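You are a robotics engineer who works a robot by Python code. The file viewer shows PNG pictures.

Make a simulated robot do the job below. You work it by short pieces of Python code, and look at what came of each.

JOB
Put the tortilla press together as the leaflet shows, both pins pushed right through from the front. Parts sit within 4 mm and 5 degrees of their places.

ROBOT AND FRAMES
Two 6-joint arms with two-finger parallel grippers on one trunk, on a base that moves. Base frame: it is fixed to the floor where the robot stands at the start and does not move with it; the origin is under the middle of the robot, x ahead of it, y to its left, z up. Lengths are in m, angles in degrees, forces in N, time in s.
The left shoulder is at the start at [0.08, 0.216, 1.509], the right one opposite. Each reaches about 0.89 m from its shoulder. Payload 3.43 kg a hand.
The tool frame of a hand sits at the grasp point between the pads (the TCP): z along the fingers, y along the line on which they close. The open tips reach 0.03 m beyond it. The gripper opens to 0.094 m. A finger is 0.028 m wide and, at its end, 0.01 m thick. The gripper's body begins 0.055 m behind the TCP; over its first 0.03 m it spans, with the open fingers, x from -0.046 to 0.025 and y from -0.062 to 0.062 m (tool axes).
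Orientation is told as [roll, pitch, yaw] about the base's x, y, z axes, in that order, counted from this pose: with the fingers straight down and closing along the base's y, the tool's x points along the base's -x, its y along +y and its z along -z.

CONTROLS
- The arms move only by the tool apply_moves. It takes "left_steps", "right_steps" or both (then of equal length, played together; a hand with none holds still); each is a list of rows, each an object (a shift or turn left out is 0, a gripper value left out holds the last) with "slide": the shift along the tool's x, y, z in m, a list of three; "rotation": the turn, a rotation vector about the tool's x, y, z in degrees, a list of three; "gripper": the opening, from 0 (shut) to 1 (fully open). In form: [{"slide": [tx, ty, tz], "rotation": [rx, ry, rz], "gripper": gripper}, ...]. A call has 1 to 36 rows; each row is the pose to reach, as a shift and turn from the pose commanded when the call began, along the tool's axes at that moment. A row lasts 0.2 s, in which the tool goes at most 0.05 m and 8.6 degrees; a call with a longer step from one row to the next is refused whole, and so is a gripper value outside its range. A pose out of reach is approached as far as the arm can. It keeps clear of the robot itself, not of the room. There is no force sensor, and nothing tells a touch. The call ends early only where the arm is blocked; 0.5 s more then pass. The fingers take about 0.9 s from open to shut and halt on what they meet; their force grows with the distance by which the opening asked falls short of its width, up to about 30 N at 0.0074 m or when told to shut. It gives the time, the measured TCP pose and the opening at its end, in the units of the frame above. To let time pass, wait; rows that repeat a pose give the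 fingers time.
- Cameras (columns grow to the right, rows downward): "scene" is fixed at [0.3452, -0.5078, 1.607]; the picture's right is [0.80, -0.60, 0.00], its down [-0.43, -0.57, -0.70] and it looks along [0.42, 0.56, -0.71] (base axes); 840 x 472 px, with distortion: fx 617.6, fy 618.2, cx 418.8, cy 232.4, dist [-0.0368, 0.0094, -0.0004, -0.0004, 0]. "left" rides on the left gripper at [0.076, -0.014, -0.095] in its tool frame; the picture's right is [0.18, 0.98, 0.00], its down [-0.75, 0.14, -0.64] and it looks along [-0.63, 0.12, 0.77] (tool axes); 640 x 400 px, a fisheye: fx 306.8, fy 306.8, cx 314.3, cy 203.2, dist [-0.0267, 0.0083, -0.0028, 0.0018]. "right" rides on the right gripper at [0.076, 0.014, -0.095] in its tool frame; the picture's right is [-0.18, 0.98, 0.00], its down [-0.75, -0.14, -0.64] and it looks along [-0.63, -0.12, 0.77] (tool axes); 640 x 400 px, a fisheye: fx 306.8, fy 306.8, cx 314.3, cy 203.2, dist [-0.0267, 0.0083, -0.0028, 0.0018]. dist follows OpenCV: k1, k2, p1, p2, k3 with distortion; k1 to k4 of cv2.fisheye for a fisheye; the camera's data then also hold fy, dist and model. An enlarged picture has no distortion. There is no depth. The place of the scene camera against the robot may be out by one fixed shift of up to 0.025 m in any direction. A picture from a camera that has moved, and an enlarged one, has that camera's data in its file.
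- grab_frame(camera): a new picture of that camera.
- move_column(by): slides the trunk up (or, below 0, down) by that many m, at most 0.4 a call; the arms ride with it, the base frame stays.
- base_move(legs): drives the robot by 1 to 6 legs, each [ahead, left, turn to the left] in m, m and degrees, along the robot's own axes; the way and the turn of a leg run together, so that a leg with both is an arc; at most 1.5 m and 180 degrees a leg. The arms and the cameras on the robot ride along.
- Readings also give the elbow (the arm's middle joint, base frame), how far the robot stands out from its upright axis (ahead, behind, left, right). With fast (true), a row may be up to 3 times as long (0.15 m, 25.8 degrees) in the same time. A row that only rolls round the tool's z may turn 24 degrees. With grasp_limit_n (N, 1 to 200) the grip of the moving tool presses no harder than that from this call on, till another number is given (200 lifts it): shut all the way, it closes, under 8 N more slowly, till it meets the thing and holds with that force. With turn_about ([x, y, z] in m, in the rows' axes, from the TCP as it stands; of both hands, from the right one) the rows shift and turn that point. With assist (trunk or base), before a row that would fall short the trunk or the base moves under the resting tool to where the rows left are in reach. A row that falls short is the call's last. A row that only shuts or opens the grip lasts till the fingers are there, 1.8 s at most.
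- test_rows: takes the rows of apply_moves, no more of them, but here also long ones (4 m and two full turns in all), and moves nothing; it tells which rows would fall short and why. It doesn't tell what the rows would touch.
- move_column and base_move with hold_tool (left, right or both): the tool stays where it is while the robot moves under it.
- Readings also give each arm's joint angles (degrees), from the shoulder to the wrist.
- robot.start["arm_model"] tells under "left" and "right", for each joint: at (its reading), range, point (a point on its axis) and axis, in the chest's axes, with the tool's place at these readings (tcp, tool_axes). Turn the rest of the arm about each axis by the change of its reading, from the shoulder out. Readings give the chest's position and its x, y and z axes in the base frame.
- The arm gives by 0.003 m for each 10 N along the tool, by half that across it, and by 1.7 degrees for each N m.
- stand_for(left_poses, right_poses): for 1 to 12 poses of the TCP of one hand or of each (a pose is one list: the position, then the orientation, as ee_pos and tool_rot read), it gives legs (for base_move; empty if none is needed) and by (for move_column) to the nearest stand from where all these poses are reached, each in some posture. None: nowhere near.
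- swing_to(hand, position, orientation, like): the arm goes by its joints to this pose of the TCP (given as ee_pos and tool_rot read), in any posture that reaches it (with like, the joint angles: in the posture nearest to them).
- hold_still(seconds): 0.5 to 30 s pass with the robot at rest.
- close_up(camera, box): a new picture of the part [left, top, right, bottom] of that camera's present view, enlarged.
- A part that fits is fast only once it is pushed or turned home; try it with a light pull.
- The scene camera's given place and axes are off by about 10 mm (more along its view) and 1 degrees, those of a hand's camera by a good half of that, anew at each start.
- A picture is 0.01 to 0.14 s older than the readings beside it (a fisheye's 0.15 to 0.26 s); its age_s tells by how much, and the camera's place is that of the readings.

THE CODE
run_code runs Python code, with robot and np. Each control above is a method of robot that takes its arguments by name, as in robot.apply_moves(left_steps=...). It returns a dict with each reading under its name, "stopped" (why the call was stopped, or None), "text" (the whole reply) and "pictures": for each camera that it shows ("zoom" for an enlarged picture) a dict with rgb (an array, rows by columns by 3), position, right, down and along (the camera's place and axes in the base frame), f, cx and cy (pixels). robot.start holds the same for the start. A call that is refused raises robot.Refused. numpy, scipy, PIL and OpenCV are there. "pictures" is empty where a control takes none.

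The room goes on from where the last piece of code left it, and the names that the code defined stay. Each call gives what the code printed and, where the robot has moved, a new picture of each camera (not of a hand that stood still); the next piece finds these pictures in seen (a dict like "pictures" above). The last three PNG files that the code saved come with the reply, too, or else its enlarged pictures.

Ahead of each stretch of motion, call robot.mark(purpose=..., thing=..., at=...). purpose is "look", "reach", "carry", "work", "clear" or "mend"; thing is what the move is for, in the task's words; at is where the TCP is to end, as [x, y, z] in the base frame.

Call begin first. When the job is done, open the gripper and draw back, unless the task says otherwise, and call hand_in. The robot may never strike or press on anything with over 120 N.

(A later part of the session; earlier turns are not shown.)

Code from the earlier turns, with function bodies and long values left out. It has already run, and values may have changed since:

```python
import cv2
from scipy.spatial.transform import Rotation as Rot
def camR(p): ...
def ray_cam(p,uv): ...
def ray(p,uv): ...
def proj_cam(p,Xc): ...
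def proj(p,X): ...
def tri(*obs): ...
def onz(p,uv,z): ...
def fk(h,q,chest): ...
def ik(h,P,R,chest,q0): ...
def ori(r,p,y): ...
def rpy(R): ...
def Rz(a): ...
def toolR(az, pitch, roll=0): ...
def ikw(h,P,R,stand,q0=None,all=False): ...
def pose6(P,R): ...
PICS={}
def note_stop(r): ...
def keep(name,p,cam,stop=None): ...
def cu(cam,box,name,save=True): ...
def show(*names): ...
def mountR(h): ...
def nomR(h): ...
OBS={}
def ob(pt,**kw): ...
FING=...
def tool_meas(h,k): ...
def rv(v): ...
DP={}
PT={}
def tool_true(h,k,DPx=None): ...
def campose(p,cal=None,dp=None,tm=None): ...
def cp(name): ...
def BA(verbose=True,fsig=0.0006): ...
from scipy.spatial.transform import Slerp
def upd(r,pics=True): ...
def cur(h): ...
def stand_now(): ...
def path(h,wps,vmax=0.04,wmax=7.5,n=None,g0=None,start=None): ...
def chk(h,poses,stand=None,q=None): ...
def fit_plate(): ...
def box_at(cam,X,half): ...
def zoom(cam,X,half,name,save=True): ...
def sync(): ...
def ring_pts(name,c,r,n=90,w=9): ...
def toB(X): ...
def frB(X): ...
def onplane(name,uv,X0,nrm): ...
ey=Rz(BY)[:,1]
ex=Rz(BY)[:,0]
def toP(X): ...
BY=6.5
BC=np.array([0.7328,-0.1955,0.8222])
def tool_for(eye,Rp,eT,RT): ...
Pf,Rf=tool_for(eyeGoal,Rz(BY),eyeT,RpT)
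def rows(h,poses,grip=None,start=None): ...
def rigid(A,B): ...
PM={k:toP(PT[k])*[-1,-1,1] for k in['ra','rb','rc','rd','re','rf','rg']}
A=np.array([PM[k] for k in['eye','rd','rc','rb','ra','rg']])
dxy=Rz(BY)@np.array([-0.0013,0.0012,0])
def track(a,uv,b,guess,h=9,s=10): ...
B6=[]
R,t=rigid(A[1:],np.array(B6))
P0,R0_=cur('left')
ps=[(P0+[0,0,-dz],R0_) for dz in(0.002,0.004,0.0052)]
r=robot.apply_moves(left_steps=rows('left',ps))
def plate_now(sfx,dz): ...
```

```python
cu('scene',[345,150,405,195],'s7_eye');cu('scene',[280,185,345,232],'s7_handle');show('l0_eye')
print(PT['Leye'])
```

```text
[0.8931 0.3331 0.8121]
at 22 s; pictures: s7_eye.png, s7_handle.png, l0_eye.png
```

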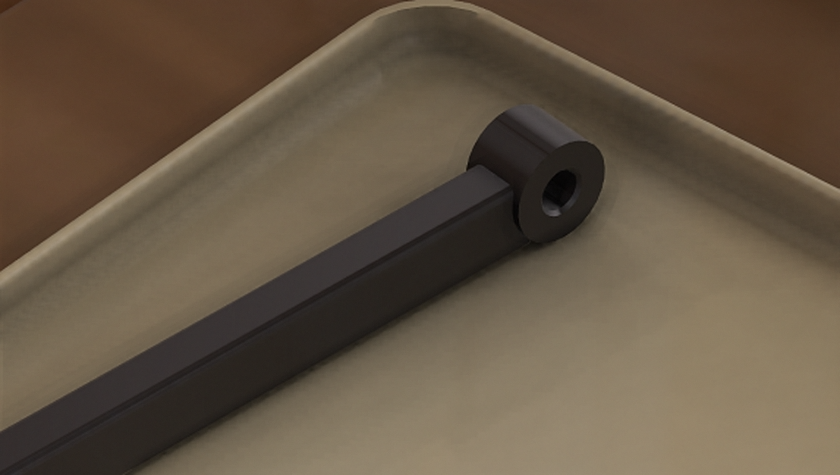

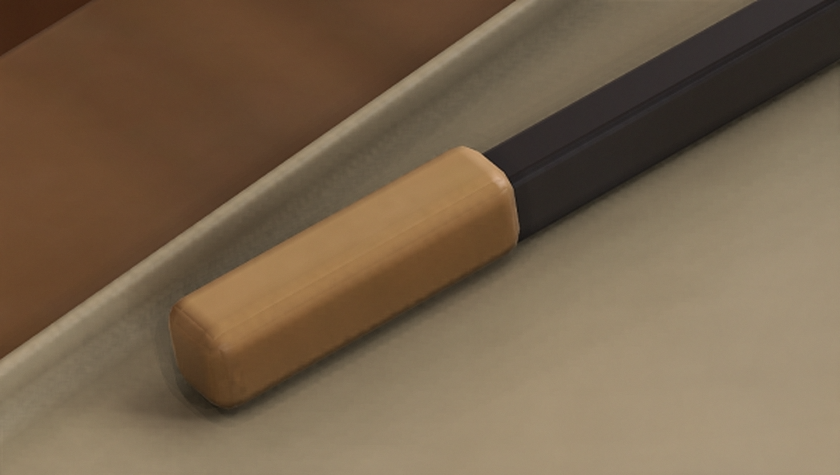

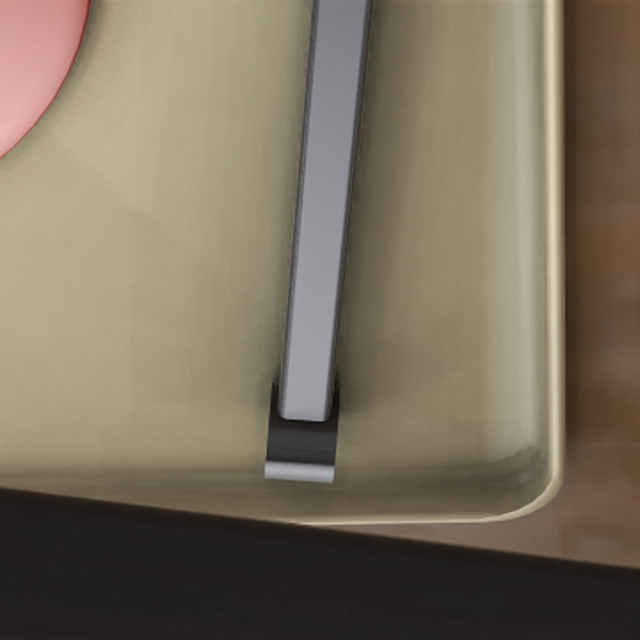

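```python
ob('Leye',s7_eye=(559,193))
ob('Lt',s7_eye=(494,176),l0_eye=(305,420),l1_lever=(229,595))
X,e=tri(*[(cp(n),uv) for n,uv in OBS['Lt'].items()]);print('bar top at eye',X,e);zb=X[2]
a=onz(cp('z11'),(496,278),zb);b=onz(cp('l1_lever'),(346,268),zb);c_=onz(cp('s7_handle'),(510,157),zb);print(a,b,c_)
LY=np.degrees(np.arctan2(*(X-(a+b)/2)[[1,0]]));print('lever az',LY)
print('bar w',[onz(cp('l0_eye'),uv,zb) for uv in[(280,412),(333,414)]],'eye w',[onz(cp('l0_eye'),uv,zb) for uv in[(265,470),(334,473)]])
print('handle end',onz(cp('s7_handle'),(200,320),zb+0.002))
nl=Rz(LY)[:,1];Xs=X-nl*0.0058
print('bar side',[onplane('s7_eye',uv,Xs,nl) for uv in[(400,256),(400,316)]])
print('eye rim',[onplane('s7_eye',uv,PT['Leye'],nl) for uv in[(559,193),(570,142),(545,243)]])
# pin sizes from r2_pins / z9
for nm,k,pts in(('z9','pinB',dict(headL=(444,190),headR=(520,188),shL=(474,255),shR=(507,255))),):
    p=cp(nm);n_=PT[k]-p['position'];n_[2]=0;n_/=np.linalg.norm(n_)
    Q={a:onplane(nm,uv,PT[k],n_) for a,uv in pts.items()};print('head d',np.linalg.norm((Q['headL']-Q['headR'])[:2]),'shaft d',np.linalg.norm((Q['shL']-Q['shR'])[:2]))
    print('head front top/bottom',[onplane(nm,uv,PT[k]-n_*0.0095,n_) for uv in[(483,201),(485,233)]])
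print('hole in block',tri((cp('z9'),(490,271)),(cp('r2_pins'),(213,307)),(cp('l3_pins'),(417,401))),PT['pinB'])
print('hole in block',tri((cp('z9'),(349,175)),(cp('r2_pins'),(313,331)),(cp('l3_pins'),(297,552))),PT['pinA'])
```

```text
bar top at eye [0.8821 0.3394 0.8181] [0.0007 0.0006 0.0001]
[0.7302 0.3252 0.8181] [0.7294 0.3268 0.8181] [0.7312 0.3261 0.8181]
lever az 5.039095730370766
bar w [array([0.8815, 0.3337, 0.8181]), array([0.8798, 0.3455, 0.8181])] eye w [array([0.9017, 0.3332, 0.8181]), array([0.8996, 0.349 , 0.8181])]
handle end [0.6621 0.3204 0.8201]
bar side [array([0.8542, 0.3312, 0.8169]), array([0.8531, 0.3311, 0.8028])]
eye rim [array([0.8922, 0.333 , 0.8122]), array([0.8956, 0.3333, 0.8228]), array([0.8881, 0.3326, 0.8021])]
head d 0.01851701341704868 shaft d 0.008167071447757739
head front top/bottom [array([0.6427, 0.055 , 0.8691]), array([0.6423, 0.0552, 0.857 ])]
hole in block (array([0.647 , 0.063 , 0.8317]), array([0.0004, 0.0004, 0.0002])) [0.6472 0.0633 0.8684]
hole in block (array([0.6363, 0.1121, 0.8313]), array([0.0006, 0.0008, 0.0004])) [0.6363 0.1121 0.8686]
at 22 s; pictures: none, as the robot has not moved
```

```python
P0,R0_=cur('left')
robot.mark(purpose='clear',thing='top plate of the tortilla press',at=(P0+[0,0,0.035]).tolist())
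ps=[(P0,R0_)]+[(P0+[0,0,dz],R0_) for dz in(0.008,0.022,0.035)]
r=robot.apply_moves(left_steps=rows('left',ps,grip=[0.34]*4));upd(r);sync()
cu('scene',[425,305,505,380],'s8_fork');cu('right',[205,120,400,260],'r8_base',False);cu('scene',[440,315,600,462],'s8_base',False);PICS['r8_base']['stop']=5
plate_now(8,-0.027)
AL=30.;sa,ca=np.sin(np.radians(AL)),np.cos(np.radians(AL))
dT=np.array([sa,0,ca]);tT=np.array([ca,0,-sa])
s_c=0.014*sa+0.03*ca;t_c=0.014*ca-0.03*sa
topT=(s_c+0.0015-0.0135)*dT+(t_c-0.005)*tT     # centre of the head's top face in the tool frame
print('head top in tool',topT)
Rpk=toolR(45,AL);Ppk=PT['pinB']-Rpk@topT;print(Ppk,Rpk@dT)
Lg=np.array([*(X[:2]-Rz(LY)[:2,0]*0.089),0.885]);RL=toolR(LY,0);print(Lg)
pL=path('left',[((0.745,-0.10,0.918),toolR(-70,0)),((0.778,0.22,0.915),toolR(-12,0)),(Lg,RL)],n=18)
pL=pL+[pL[-1]]*4
pre=Ppk-Rpk[:,2]*0.035
pR=path('right',[((0.59,-0.12,0.935),toolR(48,30)),(pre,Rpk)],n=16);pR=[cur('right')]*6+pR
chk('left',pL);chk('right',pR)
gL=list(np.linspace(0.36,0.6,22));gR=[1.0]*6+list(np.linspace(1,0.5,12))+[0.5]*4
print(robot.test_rows(left_steps=rows('left',pL,gL),right_steps=rows('right',pR,gR))['text'])
```

```text
stop 8 t 24.1 stopped None
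  left [0.7316, -0.1881, 0.8964] [-0.1, 0.0, -83.7] open 0.0319 [-38.4, 44.0, 0.0, 59.1, 0.0, -103.2, -55.4]
  right [0.5847, -0.3345, 0.9173] [-0.1, -30.6, 52.0] open 0.0939 [30.1, -9.9, 0.0, 136.0, 31.5, -112.1, -56.3]
h_d [-53.3464  46.6187   7.9217] [0.2415 0.2415]
h_c [-71.6699  -0.4286   9.4725] [0.2727 0.2727]
h_b [-54.4639 -45.2759   8.0531] [0.0494 0.0494]
h_a [  0.7444 -70.9113   7.8997] [0.397 0.397]
h_g [ 54.8039 -45.401    8.1333] [0.1311 0.1311]
[ 0.0132  0.5855 -0.0092] [0.7508 0.5746 8.7506] eye [ -9.516  100.5934  12.2441]
head top in tool [0.0037 0.     0.0221]
[0.6416 0.0578 0.8894] [ 0.  0. -1.]
[0.7935 0.3316 0.885 ]
left 22 rows; ik err 0.0 min [ -37.   37.    0.   38.    0. -113.  -55.] max [ 12.  54.   0.  76.   0. -92. -17.] end [ 12.  54.   0.  38.   0. -92. -17.]
right 22 rows; ik err 0.0 min [ -38.  -12.    0.  109.   -1. -112.  -56.] max [ 30.  14.   0. 140.  31. -93.   2.] end [-38.  14.   0. 109.  -1. -93.   2.]
every row is in reach
at 24 s; pictures: scene, left, s8_fork.png
```

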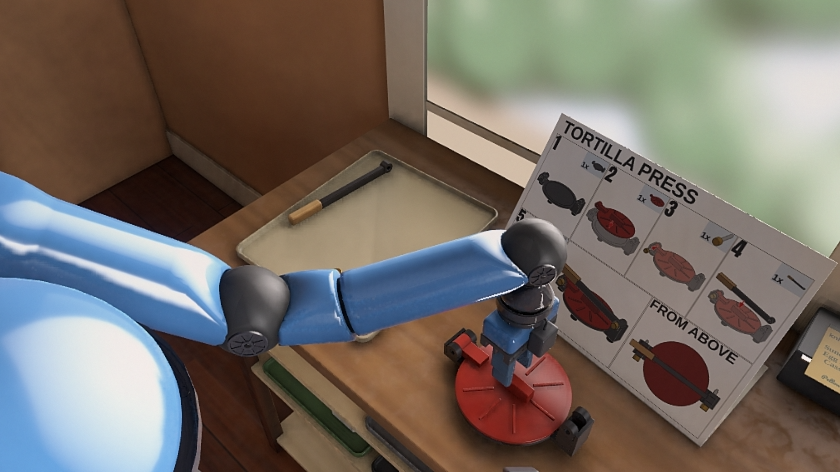

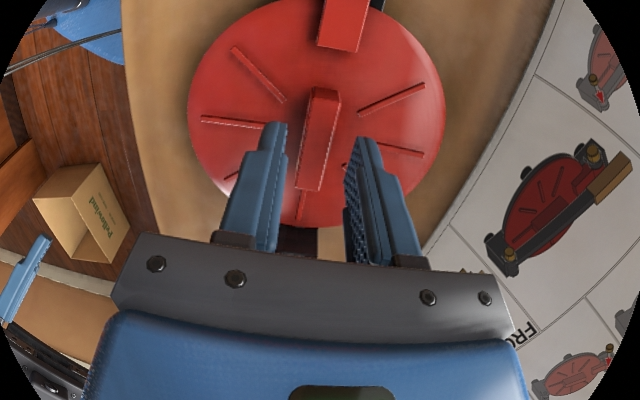

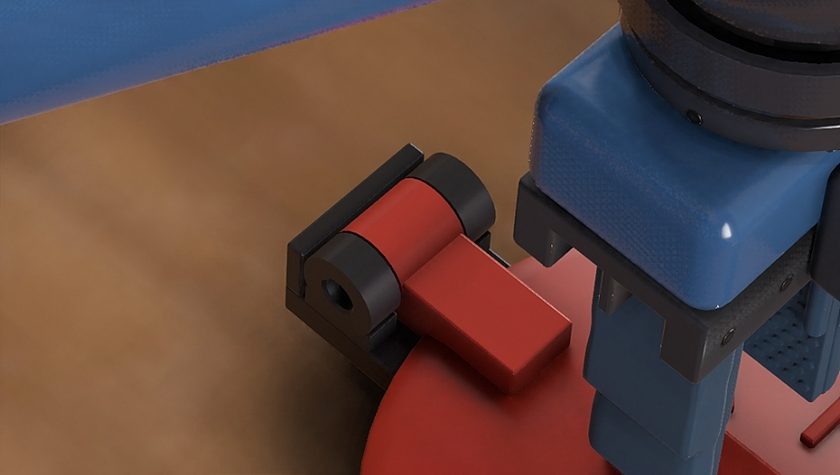

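```python
st=stand_now()
for pt in(0,8):
    R=toolR(LY,pt);tip=np.array([Lg[0],Lg[1],0.8065+0.014*np.sin(np.radians(pt))]);print(pt,ikw('left',tip-R[:,2]*0.03,R,st))
LP=8;RL=toolR(LY,LP);Ltip=np.array([Lg[0],Lg[1],0.8065+0.014*np.sin(np.radians(LP))]);Lgr=Ltip-RL[:,2]*0.03
Lpre=Lgr-RL[:,2]*0.045
pL=path('left',[((0.745,-0.10,0.918),toolR(-70,1)),((0.772,0.22,0.915),toolR(-12,6)),(Lpre,RL)],n=18);pL=pL+[pL[-1]]*4
chk('left',pL)
gL=list(np.linspace(0.38,0.55,6))+[0.55]*16
t=robot.test_rows(left_steps=rows('left',pL,gL),right_steps=rows('right',pR,gR))['text'];print(t)
if t.startswith('every'):
    robot.mark(purpose='reach',thing='first pin (right hand) and lever (left hand)',at=Ppk.tolist())
    r=robot.apply_moves(left_steps=rows('left',pL,gL),right_steps=rows('right',pR,gR));upd(r);sync()
    zoom('right',[PT['pinB'],PT['pinB']-[0,0,0.04]],75,'r9_pin');zoom('left',[PT['Leye'],Ltip],60,'l9_lever');cu('scene',[290,215,420,340],'s9_pin')
```

```text
0 [array([ 12.,  60.,   0.,  17.,   0., -76., -17.])]
8 [array([ 13.,  45.,   0.,  46.,   2., -84., -18.])]
left 22 rows; ik err 0.0 min [ -37.   35.    0.   57.    0. -112.  -55.] max [ 13.  43.   0.  80.   3. -93. -18.] end [ 13.  43.   0.  57.   2. -93. -18.]
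every row is in reach
stop 9 t 29.5 stopped None
  left [0.7853, 0.3304, 0.8828] [0.0, -7.7, 4.7] open 0.052 [12.9, 43.9, 0.0, 56.5, 2.4, -93.1, -18.0]
  right [0.6299, 0.046, 0.92] [-0.2, -30.1, 45.5] open 0.0469 [-37.8, 13.6, 0.0, 109.1, -1.5, -92.6, 1.9]
r9_pin [239.   0. 395. 191.]
l9_lever [227.  55. 379. 279.]
at 30 s; pictures: scene, right, left, r9_pin.png, l9_lever.png, s9_pin.png
```

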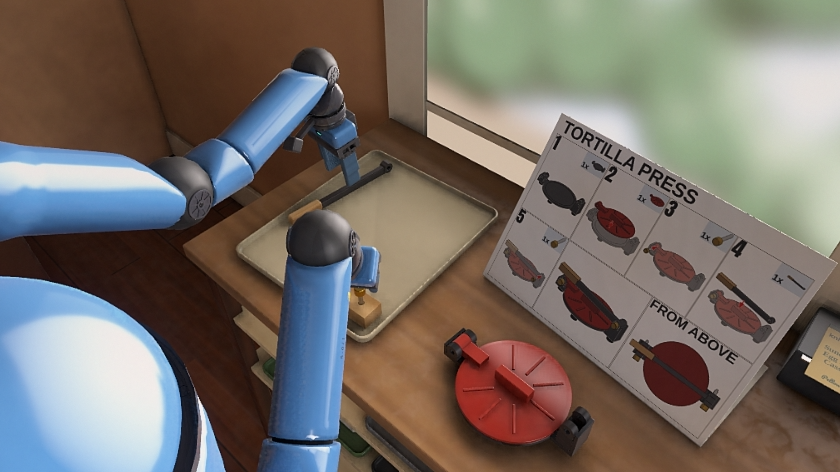

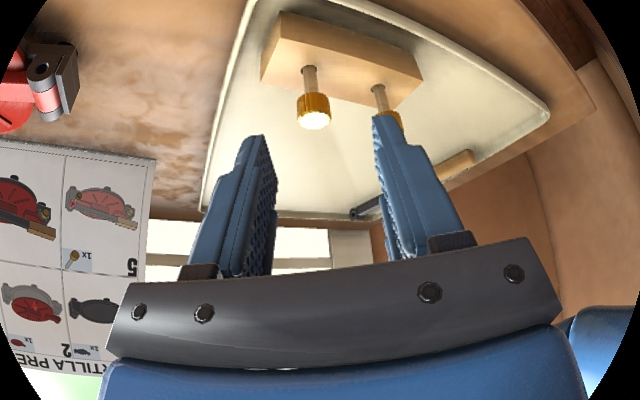

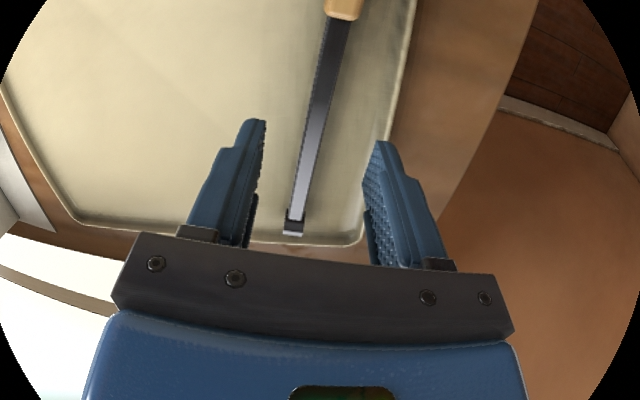

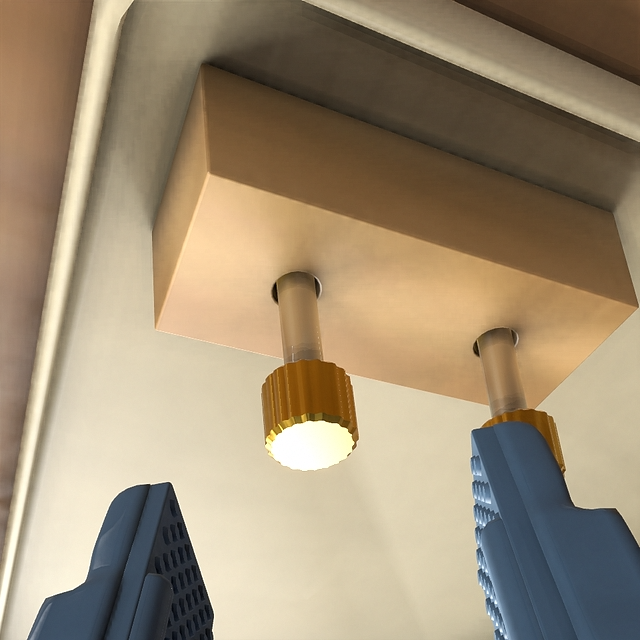

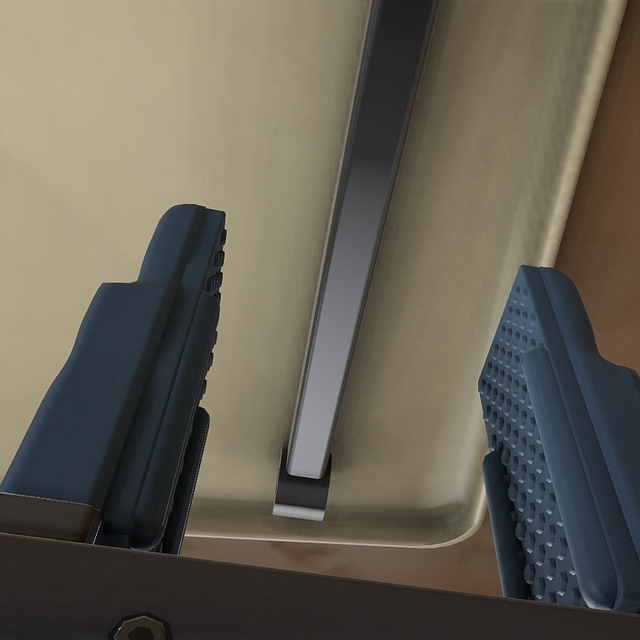

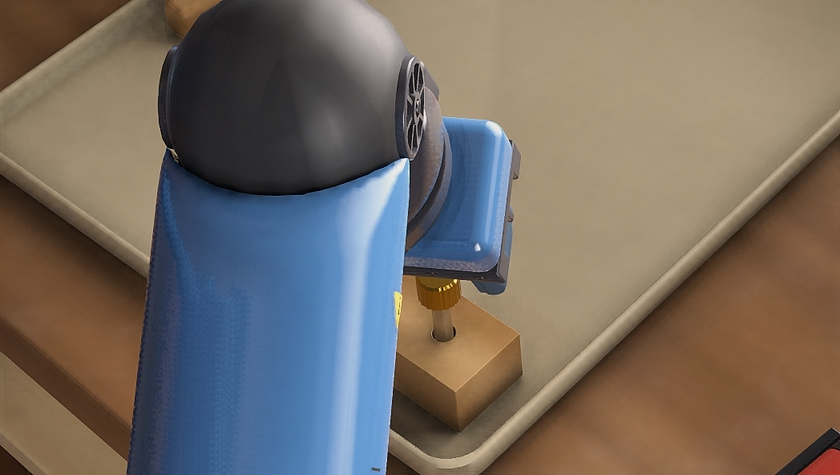

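```python
cu('right',[5,25,100,135],'r9_fork');cu('right',[40,135,170,310],'r9_leaf')
ob('pinB',r9_pin=(311,445));ob('C2',r9_pin=(210,172));ob('C3',r9_pin=(156,330));ob('C1',r9_pin=(637,306));ob('C2b',r9_pin=(204,64));ob('C1b',r9_pin=(611,210))
ob('hB',z9=(490,271),r2_pins=(213,307),l3_pins=(417,401),r9_pin=(297,289));ob('hA',z9=(349,175),r2_pins=(313,331),l3_pins=(297,552),r9_pin=(496,343))
ob('Lt',l9_lever=(306,475))
FING+=[('r9_pin',(171,483),(0.014,-0.02345,0.03)),('r9_pin',(472,430),(0.014,0.02345,0.03)),('l9_lever',(225,211),(0.014,-0.026,0.03)),('l9_lever',(521,265),(0.014,0.026,0.03)),('l9_lever',(478,385),(-0.014,0.026,0.03))]
BA()
P,R=cur('right');print('pin top in tool',R.T@(PT['pinB']-P),'want',topT+[0,0,0.035],PT['pinB'],PT['hB'])
```

```text
scene [-1.325  20.4762 -9.2507] [0.81   0.3092 0.78  ] sd [1.9 1.4 1.9] [0.11 0.11 0.1 ]
left [ 0.1749 -0.8725 -3.7459] [-0.4239 -0.2584 -0.4348] sd [0.6 0.3 0.9] [0.12 0.1  0.08]
right [-4.4665 -4.6935  3.862 ] [-0.6284  0.1801 -0.1087] sd [0.5 0.3 0.9] [0.12 0.09 0.09]
finger off [-0.3492  0.5744 -0.214 ] cost 74.8004534355385 217
('left', 0) [-0.4  0.   0.6] [-0.09 -0.02  0.01]
('left', 1) [ 1.9 -2.  -0.5] [ 0.02  0.04 -0.04]
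('left', 2) [-1.   0.5 -0. ] [0.03 0.03 0.06]
('left', 3) [1.4 0.4 0.7] [-0.01  0.   -0.03]
('left', 9) [-0.1  0.1 -0.1] [0. 0. 0.]
('right', 0) [-0.   0.1  0. ] [-0.01  0.    0.  ]
('right', 1) [ 0.8 -0.7 -0.5] [-0.01  0.02 -0.05]
('right', 2) [-1.1 -0.1 -0.7] [-0.07 -0.01  0.04]
('right', 3) [ 0.5 -0.8  0.6] [ 0.01 -0.03 -0.02]
('right', 5) [0.1 0.5 0.4] [ 0.03 -0.01  0.06]
('right', 9) [-2.3  1.2 -0.5] [0.03 0.02 0.01]
worst [('C2b', 'r2_pins', np.float64(0.93), np.float64(2.0)), ('LFh', 'l1_leaf', np.float64(1.0), np.float64(1.9)), ('LFh', 'l0_leaf', np.float64(1.34), np.float64(1.8)), ('hA', 'r2_pins', np.float64(0.82), np.float64(1.7)), ('C2b', 'r1_pins', np.float64(0.72), np.float64(1.6)), ('pinB', 'r1_pins', np.float64(0.63), np.float64(1.5)), ('C1b', 'z9', np.float64(0.64), np.float64(1.5)), ('C1b', 'r1_pins', np.float64(0.64), np.float64(1.5))]
pin top in tool [ 0.0037 -0.0026  0.0572] want [0.0037 0.     0.0571] [0.6474 0.0629 0.8693] [0.647  0.0626 0.8323]
at 30 s; pictures: r9_fork.png, r9_leaf.png
```

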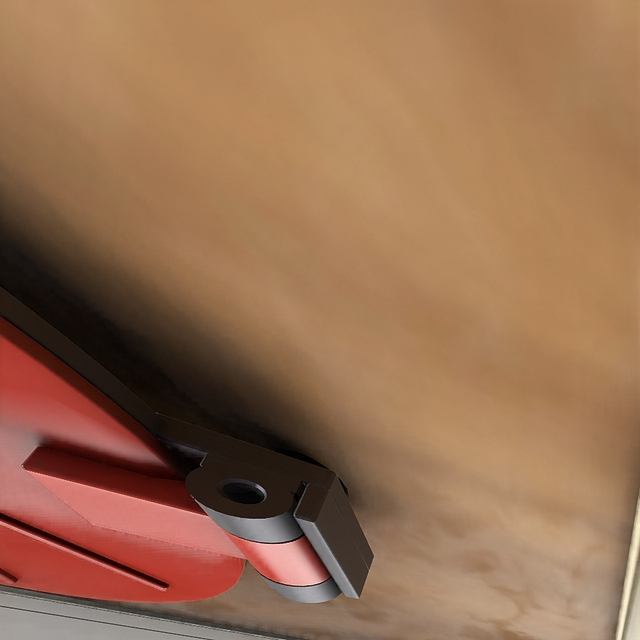

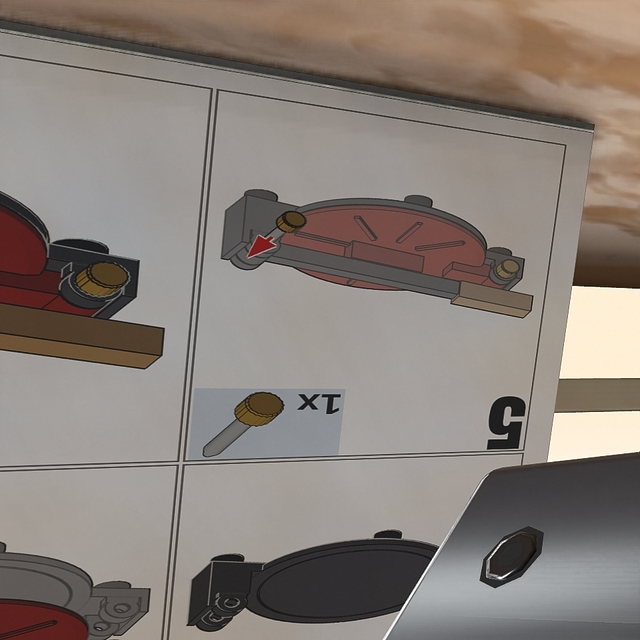

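```python
ob('H1f',r9_fork=(243,491));ob('W1f',r9_fork=(314,521));ob('W1b',r9_fork=(358,598));ob('F1',r9_fork=(334,474));ob('LFa',r9_leaf=(566,145));ob('LFb',r9_leaf=(215,89));ob('LFe',r9_leaf=(182,464))
BA()
P,R=cur('right');print('pin top in tool',R.T@(PT['pinB']-P),rpy(R),R@dT)
for k in('H1f','H1b','H2f','H2b','pinB','pinA'): print(k,PT[k])
Rpk=toolR(45.3,AL);Ppk=PT['pinB']-Rpk@topT
ps=path('right',[(Ppk-Rpk[:,2]*0.018,Rpk),(Ppk,Rpk)],n=6)
robot.mark(purpose='reach',thing='first pin',at=Ppk.tolist())
r=robot.apply_moves(right_steps=rows('right',ps,grip=[0.33]*6));upd(r);sync()
cu('right',[250,50,390,210],'r10_pin');
```

```text
scene [-1.1837 20.4074 -9.1775] [0.8042 0.3005 0.7932] sd [1.9 1.4 1.9] [0.11 0.11 0.1 ]
left [ 0.1775 -0.8778 -3.7272] [-0.4277 -0.2579 -0.4275] sd [0.5 0.3 0.9] [0.12 0.1  0.08]
right [-4.4998 -4.697   3.8536] [-0.6155  0.1796 -0.1106] sd [0.5 0.3 0.8] [0.11 0.08 0.08]
finger off [-0.3496  0.5709 -0.2146] cost 78.3041969964307 224
('left', 0) [-0.4  0.   0.6] [-0.09 -0.02  0.01]
('left', 1) [ 1.9 -2.  -0.5] [ 0.03  0.04 -0.04]
('left', 2) [-1.   0.5 -0. ] [0.03 0.03 0.06]
('left', 3) [1.4 0.4 0.6] [-0.    0.   -0.03]
('left', 9) [-0.1  0.1 -0.1] [0. 0. 0.]
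('right', 0) [0.  0.1 0. ] [-0.01 -0.    0.  ]
('right', 1) [ 0.8 -0.7 -0.5] [-0.01  0.02 -0.06]
('right', 2) [-1.1 -0.1 -0.6] [-0.07 -0.01  0.03]
('right', 3) [ 0.5 -0.8  0.6] [ 0.01 -0.03 -0.02]
('right', 5) [0.1 0.5 0.4] [ 0.03 -0.01  0.06]
('right', 9) [-2.3  1.3 -0.5] [0.01 0.01 0.02]
worst [('C2b', 'r2_pins', np.float64(0.93), np.float64(2.0)), ('LFh', 'l1_leaf', np.float64(1.0), np.float64(1.9)), ('LFh', 'l0_leaf', np.float64(1.36), np.float64(1.8)), ('hA', 'r2_pins', np.float64(0.82), np.float64(1.7)), ('F1', 'r9_fork', np.float64(0.74), np.float64(1.7)), ('C1b', 'r1_pins', np.float64(0.65), np.float64(1.6)), ('C2b', 'r1_pins', np.float64(0.72), np.float64(1.5)), ('pinB', 'r1_pins', np.float64(0.62), np.float64(1.5))]
pin top in tool [ 0.0037 -0.0026  0.0572] [ -0.263  -30.1494  45.4842] [ 0.0047 -0.0009 -1.    ]
H1f [ 0.7001 -0.0987  0.835 ]
H1b [ 0.7329 -0.095   0.8349]
H2f [ 0.7259 -0.297   0.8611]
H2b [ 0.7524 -0.2943  0.8613]
pinB [0.6474 0.0629 0.8692]
pinA [0.6364 0.1117 0.8693]
stop 10 t 31.0 stopped None
  left [0.7853, 0.3303, 0.8828] [0.0, -7.7, 4.7] open 0.052 [12.9, 43.9, 0.0, 56.5, 2.4, -93.1, -18.0]
  right [0.6451, 0.0576, 0.891] [0.4, -30.1, 45.3] open 0.031 [-37.0, 14.4, 0.0, 102.1, -0.6, -86.4, 1.6]
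at 31 s; pictures: scene, right, r10_pin.png
```

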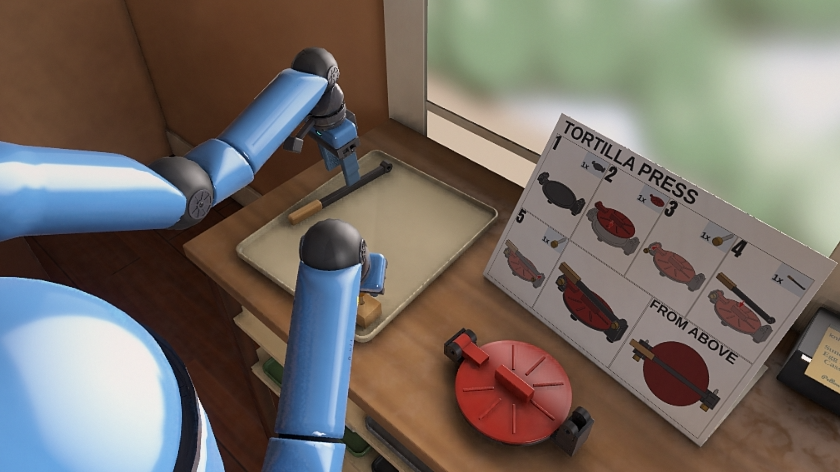

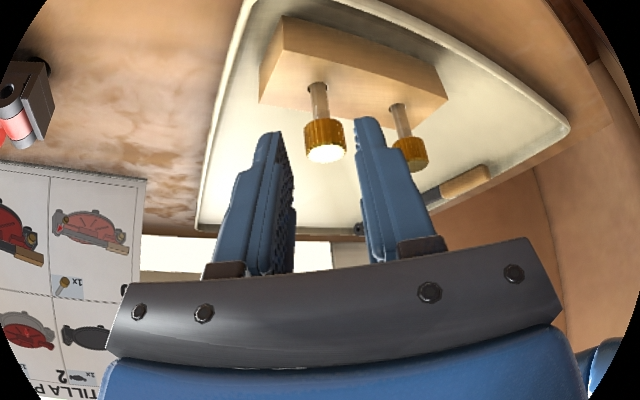

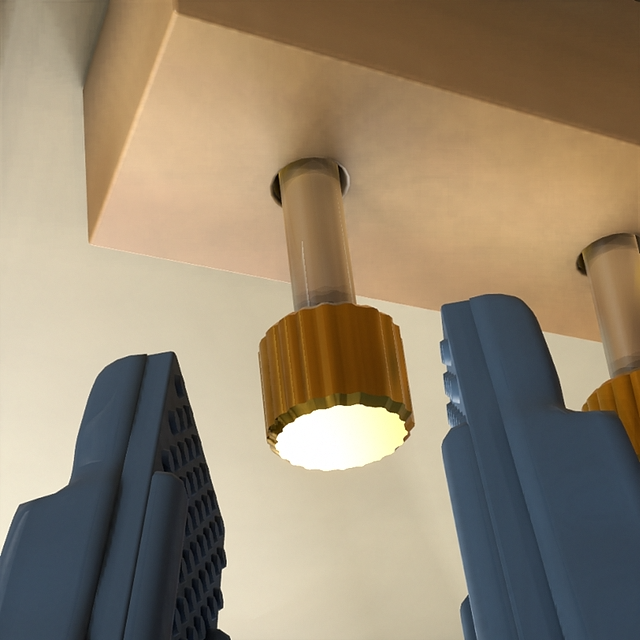

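```python
cu('right',[245,0,460,180],'r10_blk')
ob('pinB',r10_pin=(341,437));ob('hB',r10_pin=(310,186));ob('C3',r10_pin=(89,243));ob('C2',r10_pin=(177,12))
FING+=[('r10_pin',(174,352),(0.014,-0.0155,0.03)),('r10_pin',(442,305),(0.014,0.0155,0.03))]
def snap(name,keys,w=0):
    p=cp(name);print(name,{k:proj(p,PT[k])[0].round(0) for k in keys})
BA(False)
P,R=cur('right');print('pin top in tool',R.T@(PT['pinB']-P),'want',topT,DP[('right',10)][:3]);snap('r10_blk',['C1','C1b','C2b','hA'])
# head height from its near-side rim, bottom edge
p=cp('r10_pin');n_=PT['pinB']-p['position'];n_[2]=0;n_/=np.linalg.norm(n_)
print([onplane('r10_pin',uv,PT['pinB']-n_*0.0092,n_)-PT['pinB'] for uv in[(329,303),(336,394)]])
print(np.linalg.norm(onplane('r10_pin',(260,345),PT['pinB'],n_)-onplane('r10_pin',(401,331),PT['pinB'],n_)),np.linalg.norm(onplane('r10_pin',(287,250),PT['pinB'],n_)-onplane('r10_pin',(347,243),PT['pinB'],n_)))
```

```text
pin top in tool [0.0035 0.0024 0.021 ] want [0.0037 0.     0.0221] [-0.0005 -0.0009 -0.0006]
r10_blk {'C1': array([543., 390.]), 'C1b': array([512., 293.]), 'C2b': array([109., 153.]), 'hA': array([399., 426.])}
[array([-0.0072, -0.0058, -0.0124]), array([-0.0068, -0.0062, -0.0004])]
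0.017481621558086854 0.007709866160482704
at 31 s; pictures: r10_blk.png
```

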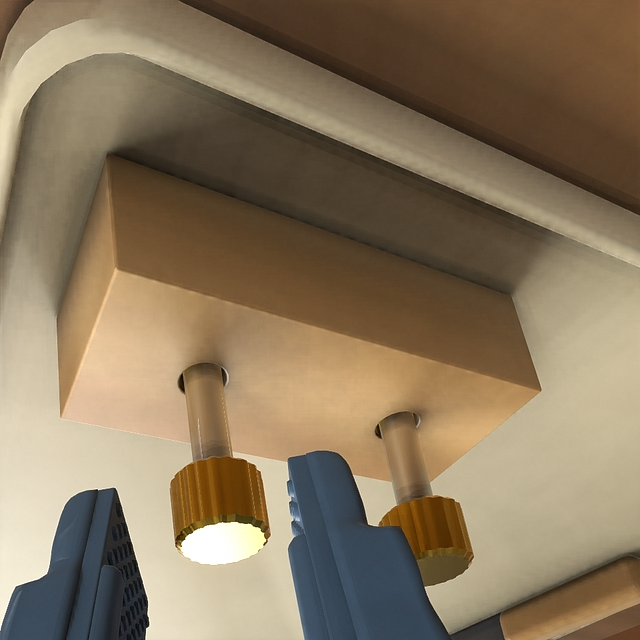

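```python
P,R=cur('right');Pn=P+R@(np.array([0,0.002,0])-0.0015*dT)
robot.mark(purpose='reach',thing='first pin',at=Pn.tolist())
r=robot.apply_moves(right_steps=rows('right',[((P+Pn)/2,R),(Pn,R),(Pn,R)],grip=[0.33,0.33,0.0]));upd(r);sync()
cu('right',[250,50,390,210],'r11_pin');cu('right',[245,0,460,180],'r11_blk');
```

```text
stop 11 t 32.1 stopped None
  left [0.7854, 0.3303, 0.8827] [0.0, -7.7, 4.7] open 0.052 [12.9, 43.9, 0.0, 56.5, 2.4, -93.1, -18.0]
  right [0.6423, 0.0581, 0.8908] [0.4, -30.1, 45.2] open 0.0165 [-37.3, 14.5, 0.0, 102.2, -0.8, -86.7, 1.8]
at 32 s; pictures: scene, right, r11_pin.png, r11_blk.png
```

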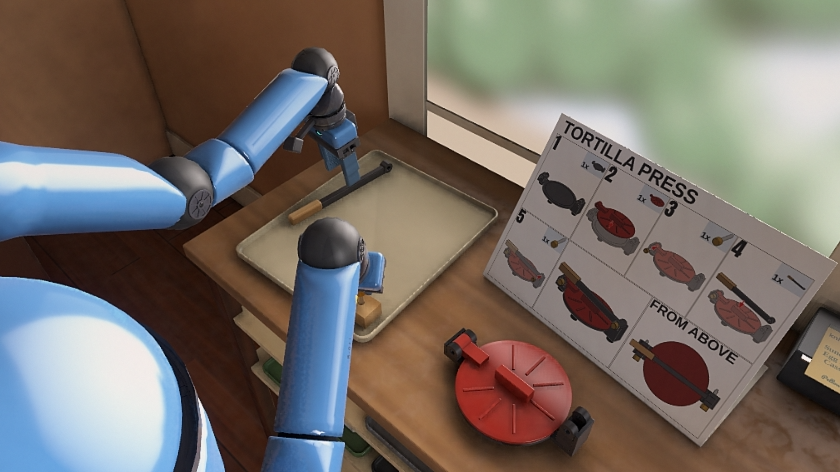

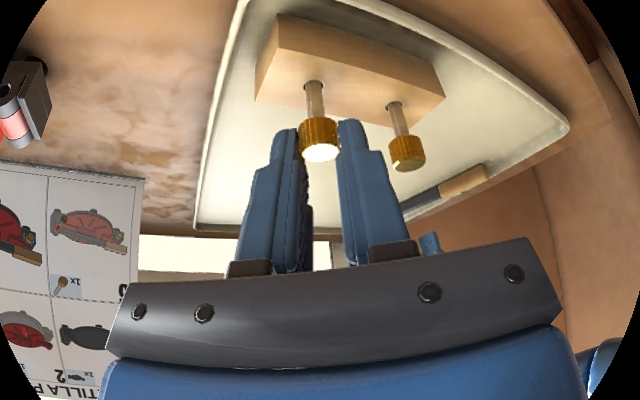

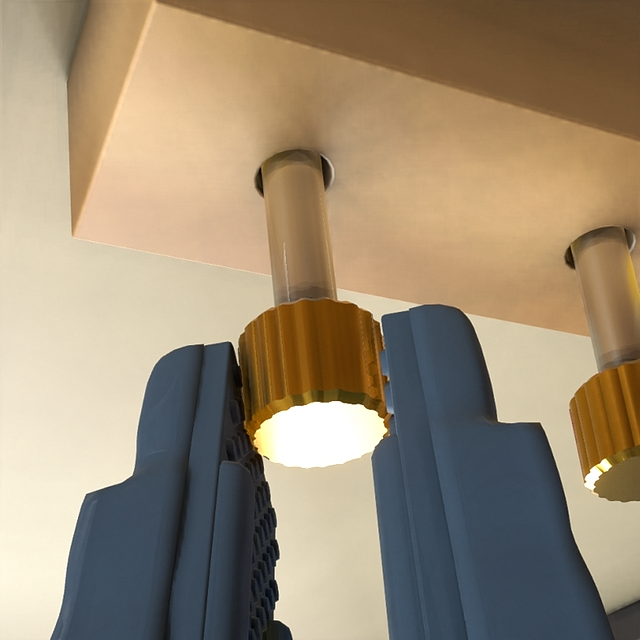

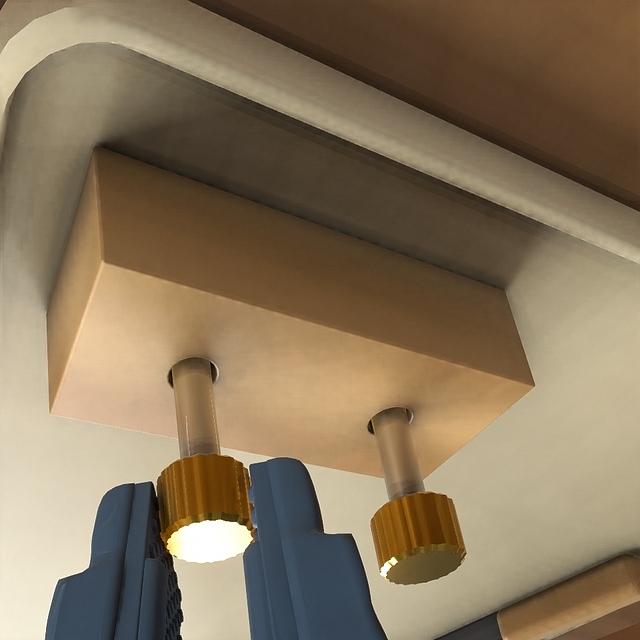

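```python
ob('pinB',r11_pin=(319,435));ob('hB',r11_pin=(294,177));ob('C3',r11_pin=(72,236),r11_blk=(50,413));ob('C2',r11_blk=(103,261),r10_blk=(117,270));ob('C1',r11_blk=(535,384),r10_blk=(541,390));ob('hA',r11_blk=(390,421),r10_blk=(398,425));ob('pinA',r11_blk=(423,565))
BA(False)
P,R=cur('right');topB=R.T@(PT['pinB']-P);print('pin top in tool',topB,'axis',R.T@[0,0,-1])
def refit_base():
    global BY,BC,ex,ey
    m1=(PT['H1f']+PT['H1b'])/2;m2=(PT['H2f']+PT['H2b'])/2
    ex0=Rz(BY)[:,0];m1=m1+ex0*0.005;m2=m2+ex0*0.005
    BY=np.degrees(np.arctan2(*(m1-m2)[[1,0]]))-90;BC=(m1+m2)/2;BC[2]=m1[2]-0.012;ex,ey=Rz(BY)[:,0],Rz(BY)[:,1];print(BY,BC)
refit_base()
Rin=toolR(BY,90-AL,180);print(Rin@dT,ex)
PLEN=0.066
def tcp_for_tip(tip,R,top,d=dT,L=None): return tip-R@(top+d*(L or PLEN))
Ppre=tcp_for_tip(PT['H1f']-ex*0.014,Rin,topB);print(Ppre)
sl=Slerp([0,1],Rot.from_matrix([R,Rin]));f=lambda a:sl(a).as_matrix()
print('turn',np.degrees(Rot.from_matrix(Rin@R.T).magnitude()))
wps=[(P+[0,0,0.02],R),(P+[0,0,0.043],R),((0.628,0.01,0.94),f(0.3)),((0.606,-0.075,0.905),f(0.8)),(Ppre+[-0.002,0,0.012],Rin),(Ppre,Rin)]
ps=path('right',wps,n=30,vmax=0.02);chk('right',ps)
for Pi,Ri in ps[::2]: print(Pi.round(3),'tip',(Pi+Ri@(topB+dT*PLEN)).round(3),'cam',(Pi+Ri@np.array([0.085,0.014,-0.10])).round(3),'wrist',(Pi-Ri[:,2]*0.205).round(3))
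print(robot.test_rows(right_steps=rows('right',ps))['text'])
```

```text
pin top in tool [0.0047 0.0003 0.0213] axis [ 0.5009 -0.0051  0.8655]
6.501329693314418 [ 0.7328 -0.1957  0.8234]
[ 0.9936  0.1132 -0.    ] [0.9936 0.1132 0.    ]
[ 0.5999 -0.1098  0.842 ]
turn 153.0241579922363
right 30 rows; ik err 0.0 min [ -47.  -18.    0.  103.  -49. -104. -121.] max [-37.  18.   0. 120.  -1. -59.   2.] end [ -45.  -18.    0.  114.  -49.  -59. -120.]
[0.643 0.058 0.897] tip [0.647 0.063 0.81 ] cam [ 0.546 -0.02   0.941] wrist [ 0.572 -0.016  1.075]
[0.643 0.058 0.93 ] tip [0.647 0.063 0.843] cam [ 0.546 -0.02   0.974] wrist [ 0.572 -0.016  1.107]
[0.642 0.054 0.936] tip [0.651 0.051 0.85 ] cam [ 0.552 -0.03   0.984] wrist [ 0.569 -0.008  1.117]
[0.638 0.042 0.939] tip [0.654 0.028 0.854] cam [ 0.557 -0.048  0.993] wrist [ 0.56  -0.006  1.122]
[0.633 0.025 0.94 ] tip [0.657 0.003 0.859] cam [ 0.561 -0.067  1.001] wrist [ 0.548 -0.009  1.123]
[0.628 0.01  0.94 ] tip [ 0.661 -0.019  0.865] cam [ 0.566 -0.083  1.01 ] wrist [ 0.535 -0.012  1.122]
[ 0.624 -0.004  0.939] tip [ 0.667 -0.037  0.871] cam [ 0.57  -0.095  1.018] wrist [ 0.522 -0.014  1.116]
[ 0.621 -0.017  0.936] tip [ 0.673 -0.052  0.876] cam [ 0.574 -0.104  1.024] wrist [ 0.507 -0.019  1.106]
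[ 0.617 -0.031  0.931] tip [ 0.678 -0.066  0.879] cam [ 0.577 -0.111  1.027] wrist [ 0.492 -0.027  1.093]
[ 0.614 -0.044  0.924] tip [ 0.683 -0.076  0.882] cam [ 0.577 -0.116  1.029] wrist [ 0.477 -0.038  1.077]
[ 0.61  -0.058  0.916] tip [ 0.686 -0.084  0.883] cam [ 0.576 -0.12   1.028] wrist [ 0.463 -0.052  1.058]
[ 0.607 -0.072  0.907] tip [ 0.688 -0.091  0.883] cam [ 0.573 -0.122  1.024] wrist [ 0.449 -0.069  1.038]
[ 0.603 -0.088  0.894] tip [ 0.688 -0.098  0.877] cam [ 0.568 -0.127  1.015] wrist [ 0.437 -0.091  1.014]
[ 0.599 -0.105  0.873] tip [ 0.685 -0.104  0.862] cam [ 0.56  -0.132  0.996] wrist [ 0.426 -0.117  0.982]
[ 0.598 -0.11   0.849] tip [ 0.685 -0.1    0.842] cam [ 0.556 -0.129  0.972] wrist [ 0.422 -0.13   0.951]
every row is in reach
at 32 s; pictures: scene
```

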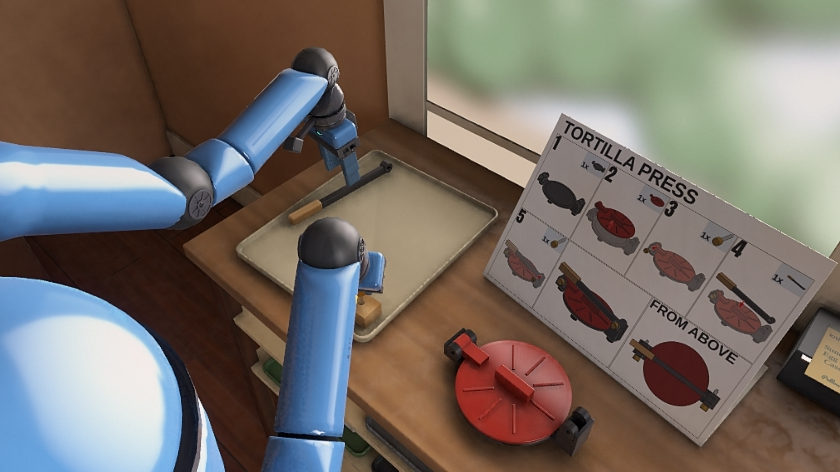

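```python
wps=[(P+[0,0,0.02],R),(P+[0,0,0.046],R),((0.628,0.01,0.943),f(0.3)),((0.606,-0.075,0.905),f(0.8)),(Ppre+[-0.002,0,0.012],Rin),(Ppre,Rin)]
ps=path('right',wps,n=30,vmax=0.015);print([round(p[0][2],3) for p in ps[:7]])
robot.mark(purpose='carry',thing='first pin',at=Ppre.tolist())
r=robot.apply_moves(right_steps=rows('right',ps));upd(r);sync()
zoom('right',[PT['H1f']-ex*0.08,PT['H1b']],45,'r12_pin');zoom('scene',[PT['H1f']-ex*0.08,PT['H1b']],20,'s12_pin');
```

```text
[np.float64(0.896), np.float64(0.906), np.float64(0.921), np.float64(0.935), np.float64(0.938), np.float64(0.939), np.float64(0.941)]
stop 12 t 38.4 stopped None
  left [0.7854, 0.3304, 0.8827] [0.0, -7.7, 4.7] open 0.052 [12.9, 43.9, 0.0, 56.6, 2.4, -93.1, -18.0]
  right [0.5998, -0.1096, 0.8421] [0.1, 60.4, -173.7] open 0.0165 [-45.0, -17.8, 0.0, 114.4, -49.4, -59.2, -119.8]
r12_pin [257.   0. 365. 198.]
s12_pin [393. 319. 487. 405.]
at 38 s; pictures: scene, right, r12_pin.png, s12_pin.png
```

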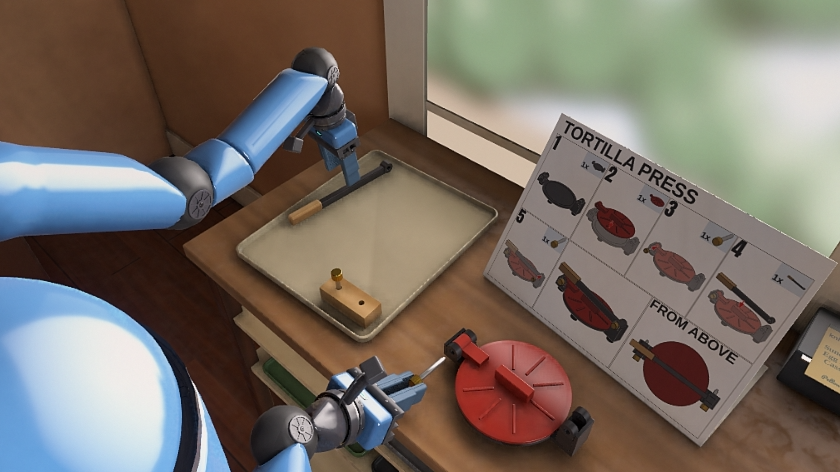

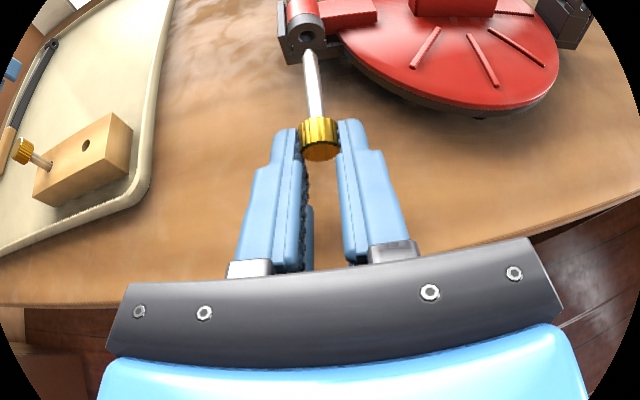

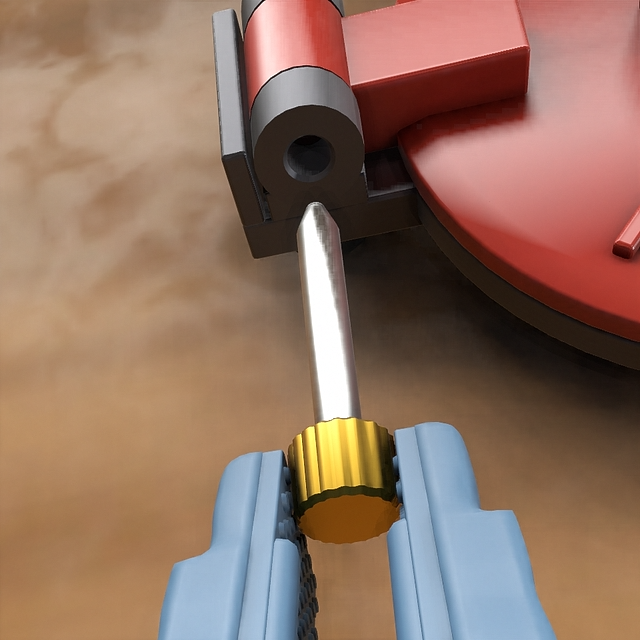

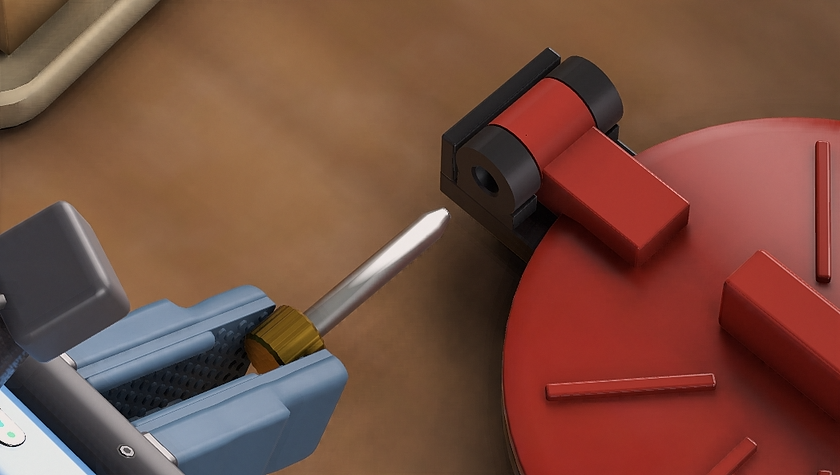

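```python
cu('right',[270,10,350,110],'r12_tip');cu('scene',[410,330,475,388],'s12_tip');cu('right',[390,0,600,125],'r12_plate');
```

```text
at 38 s; pictures: r12_tip.png, s12_tip.png, r12_plate.png
```

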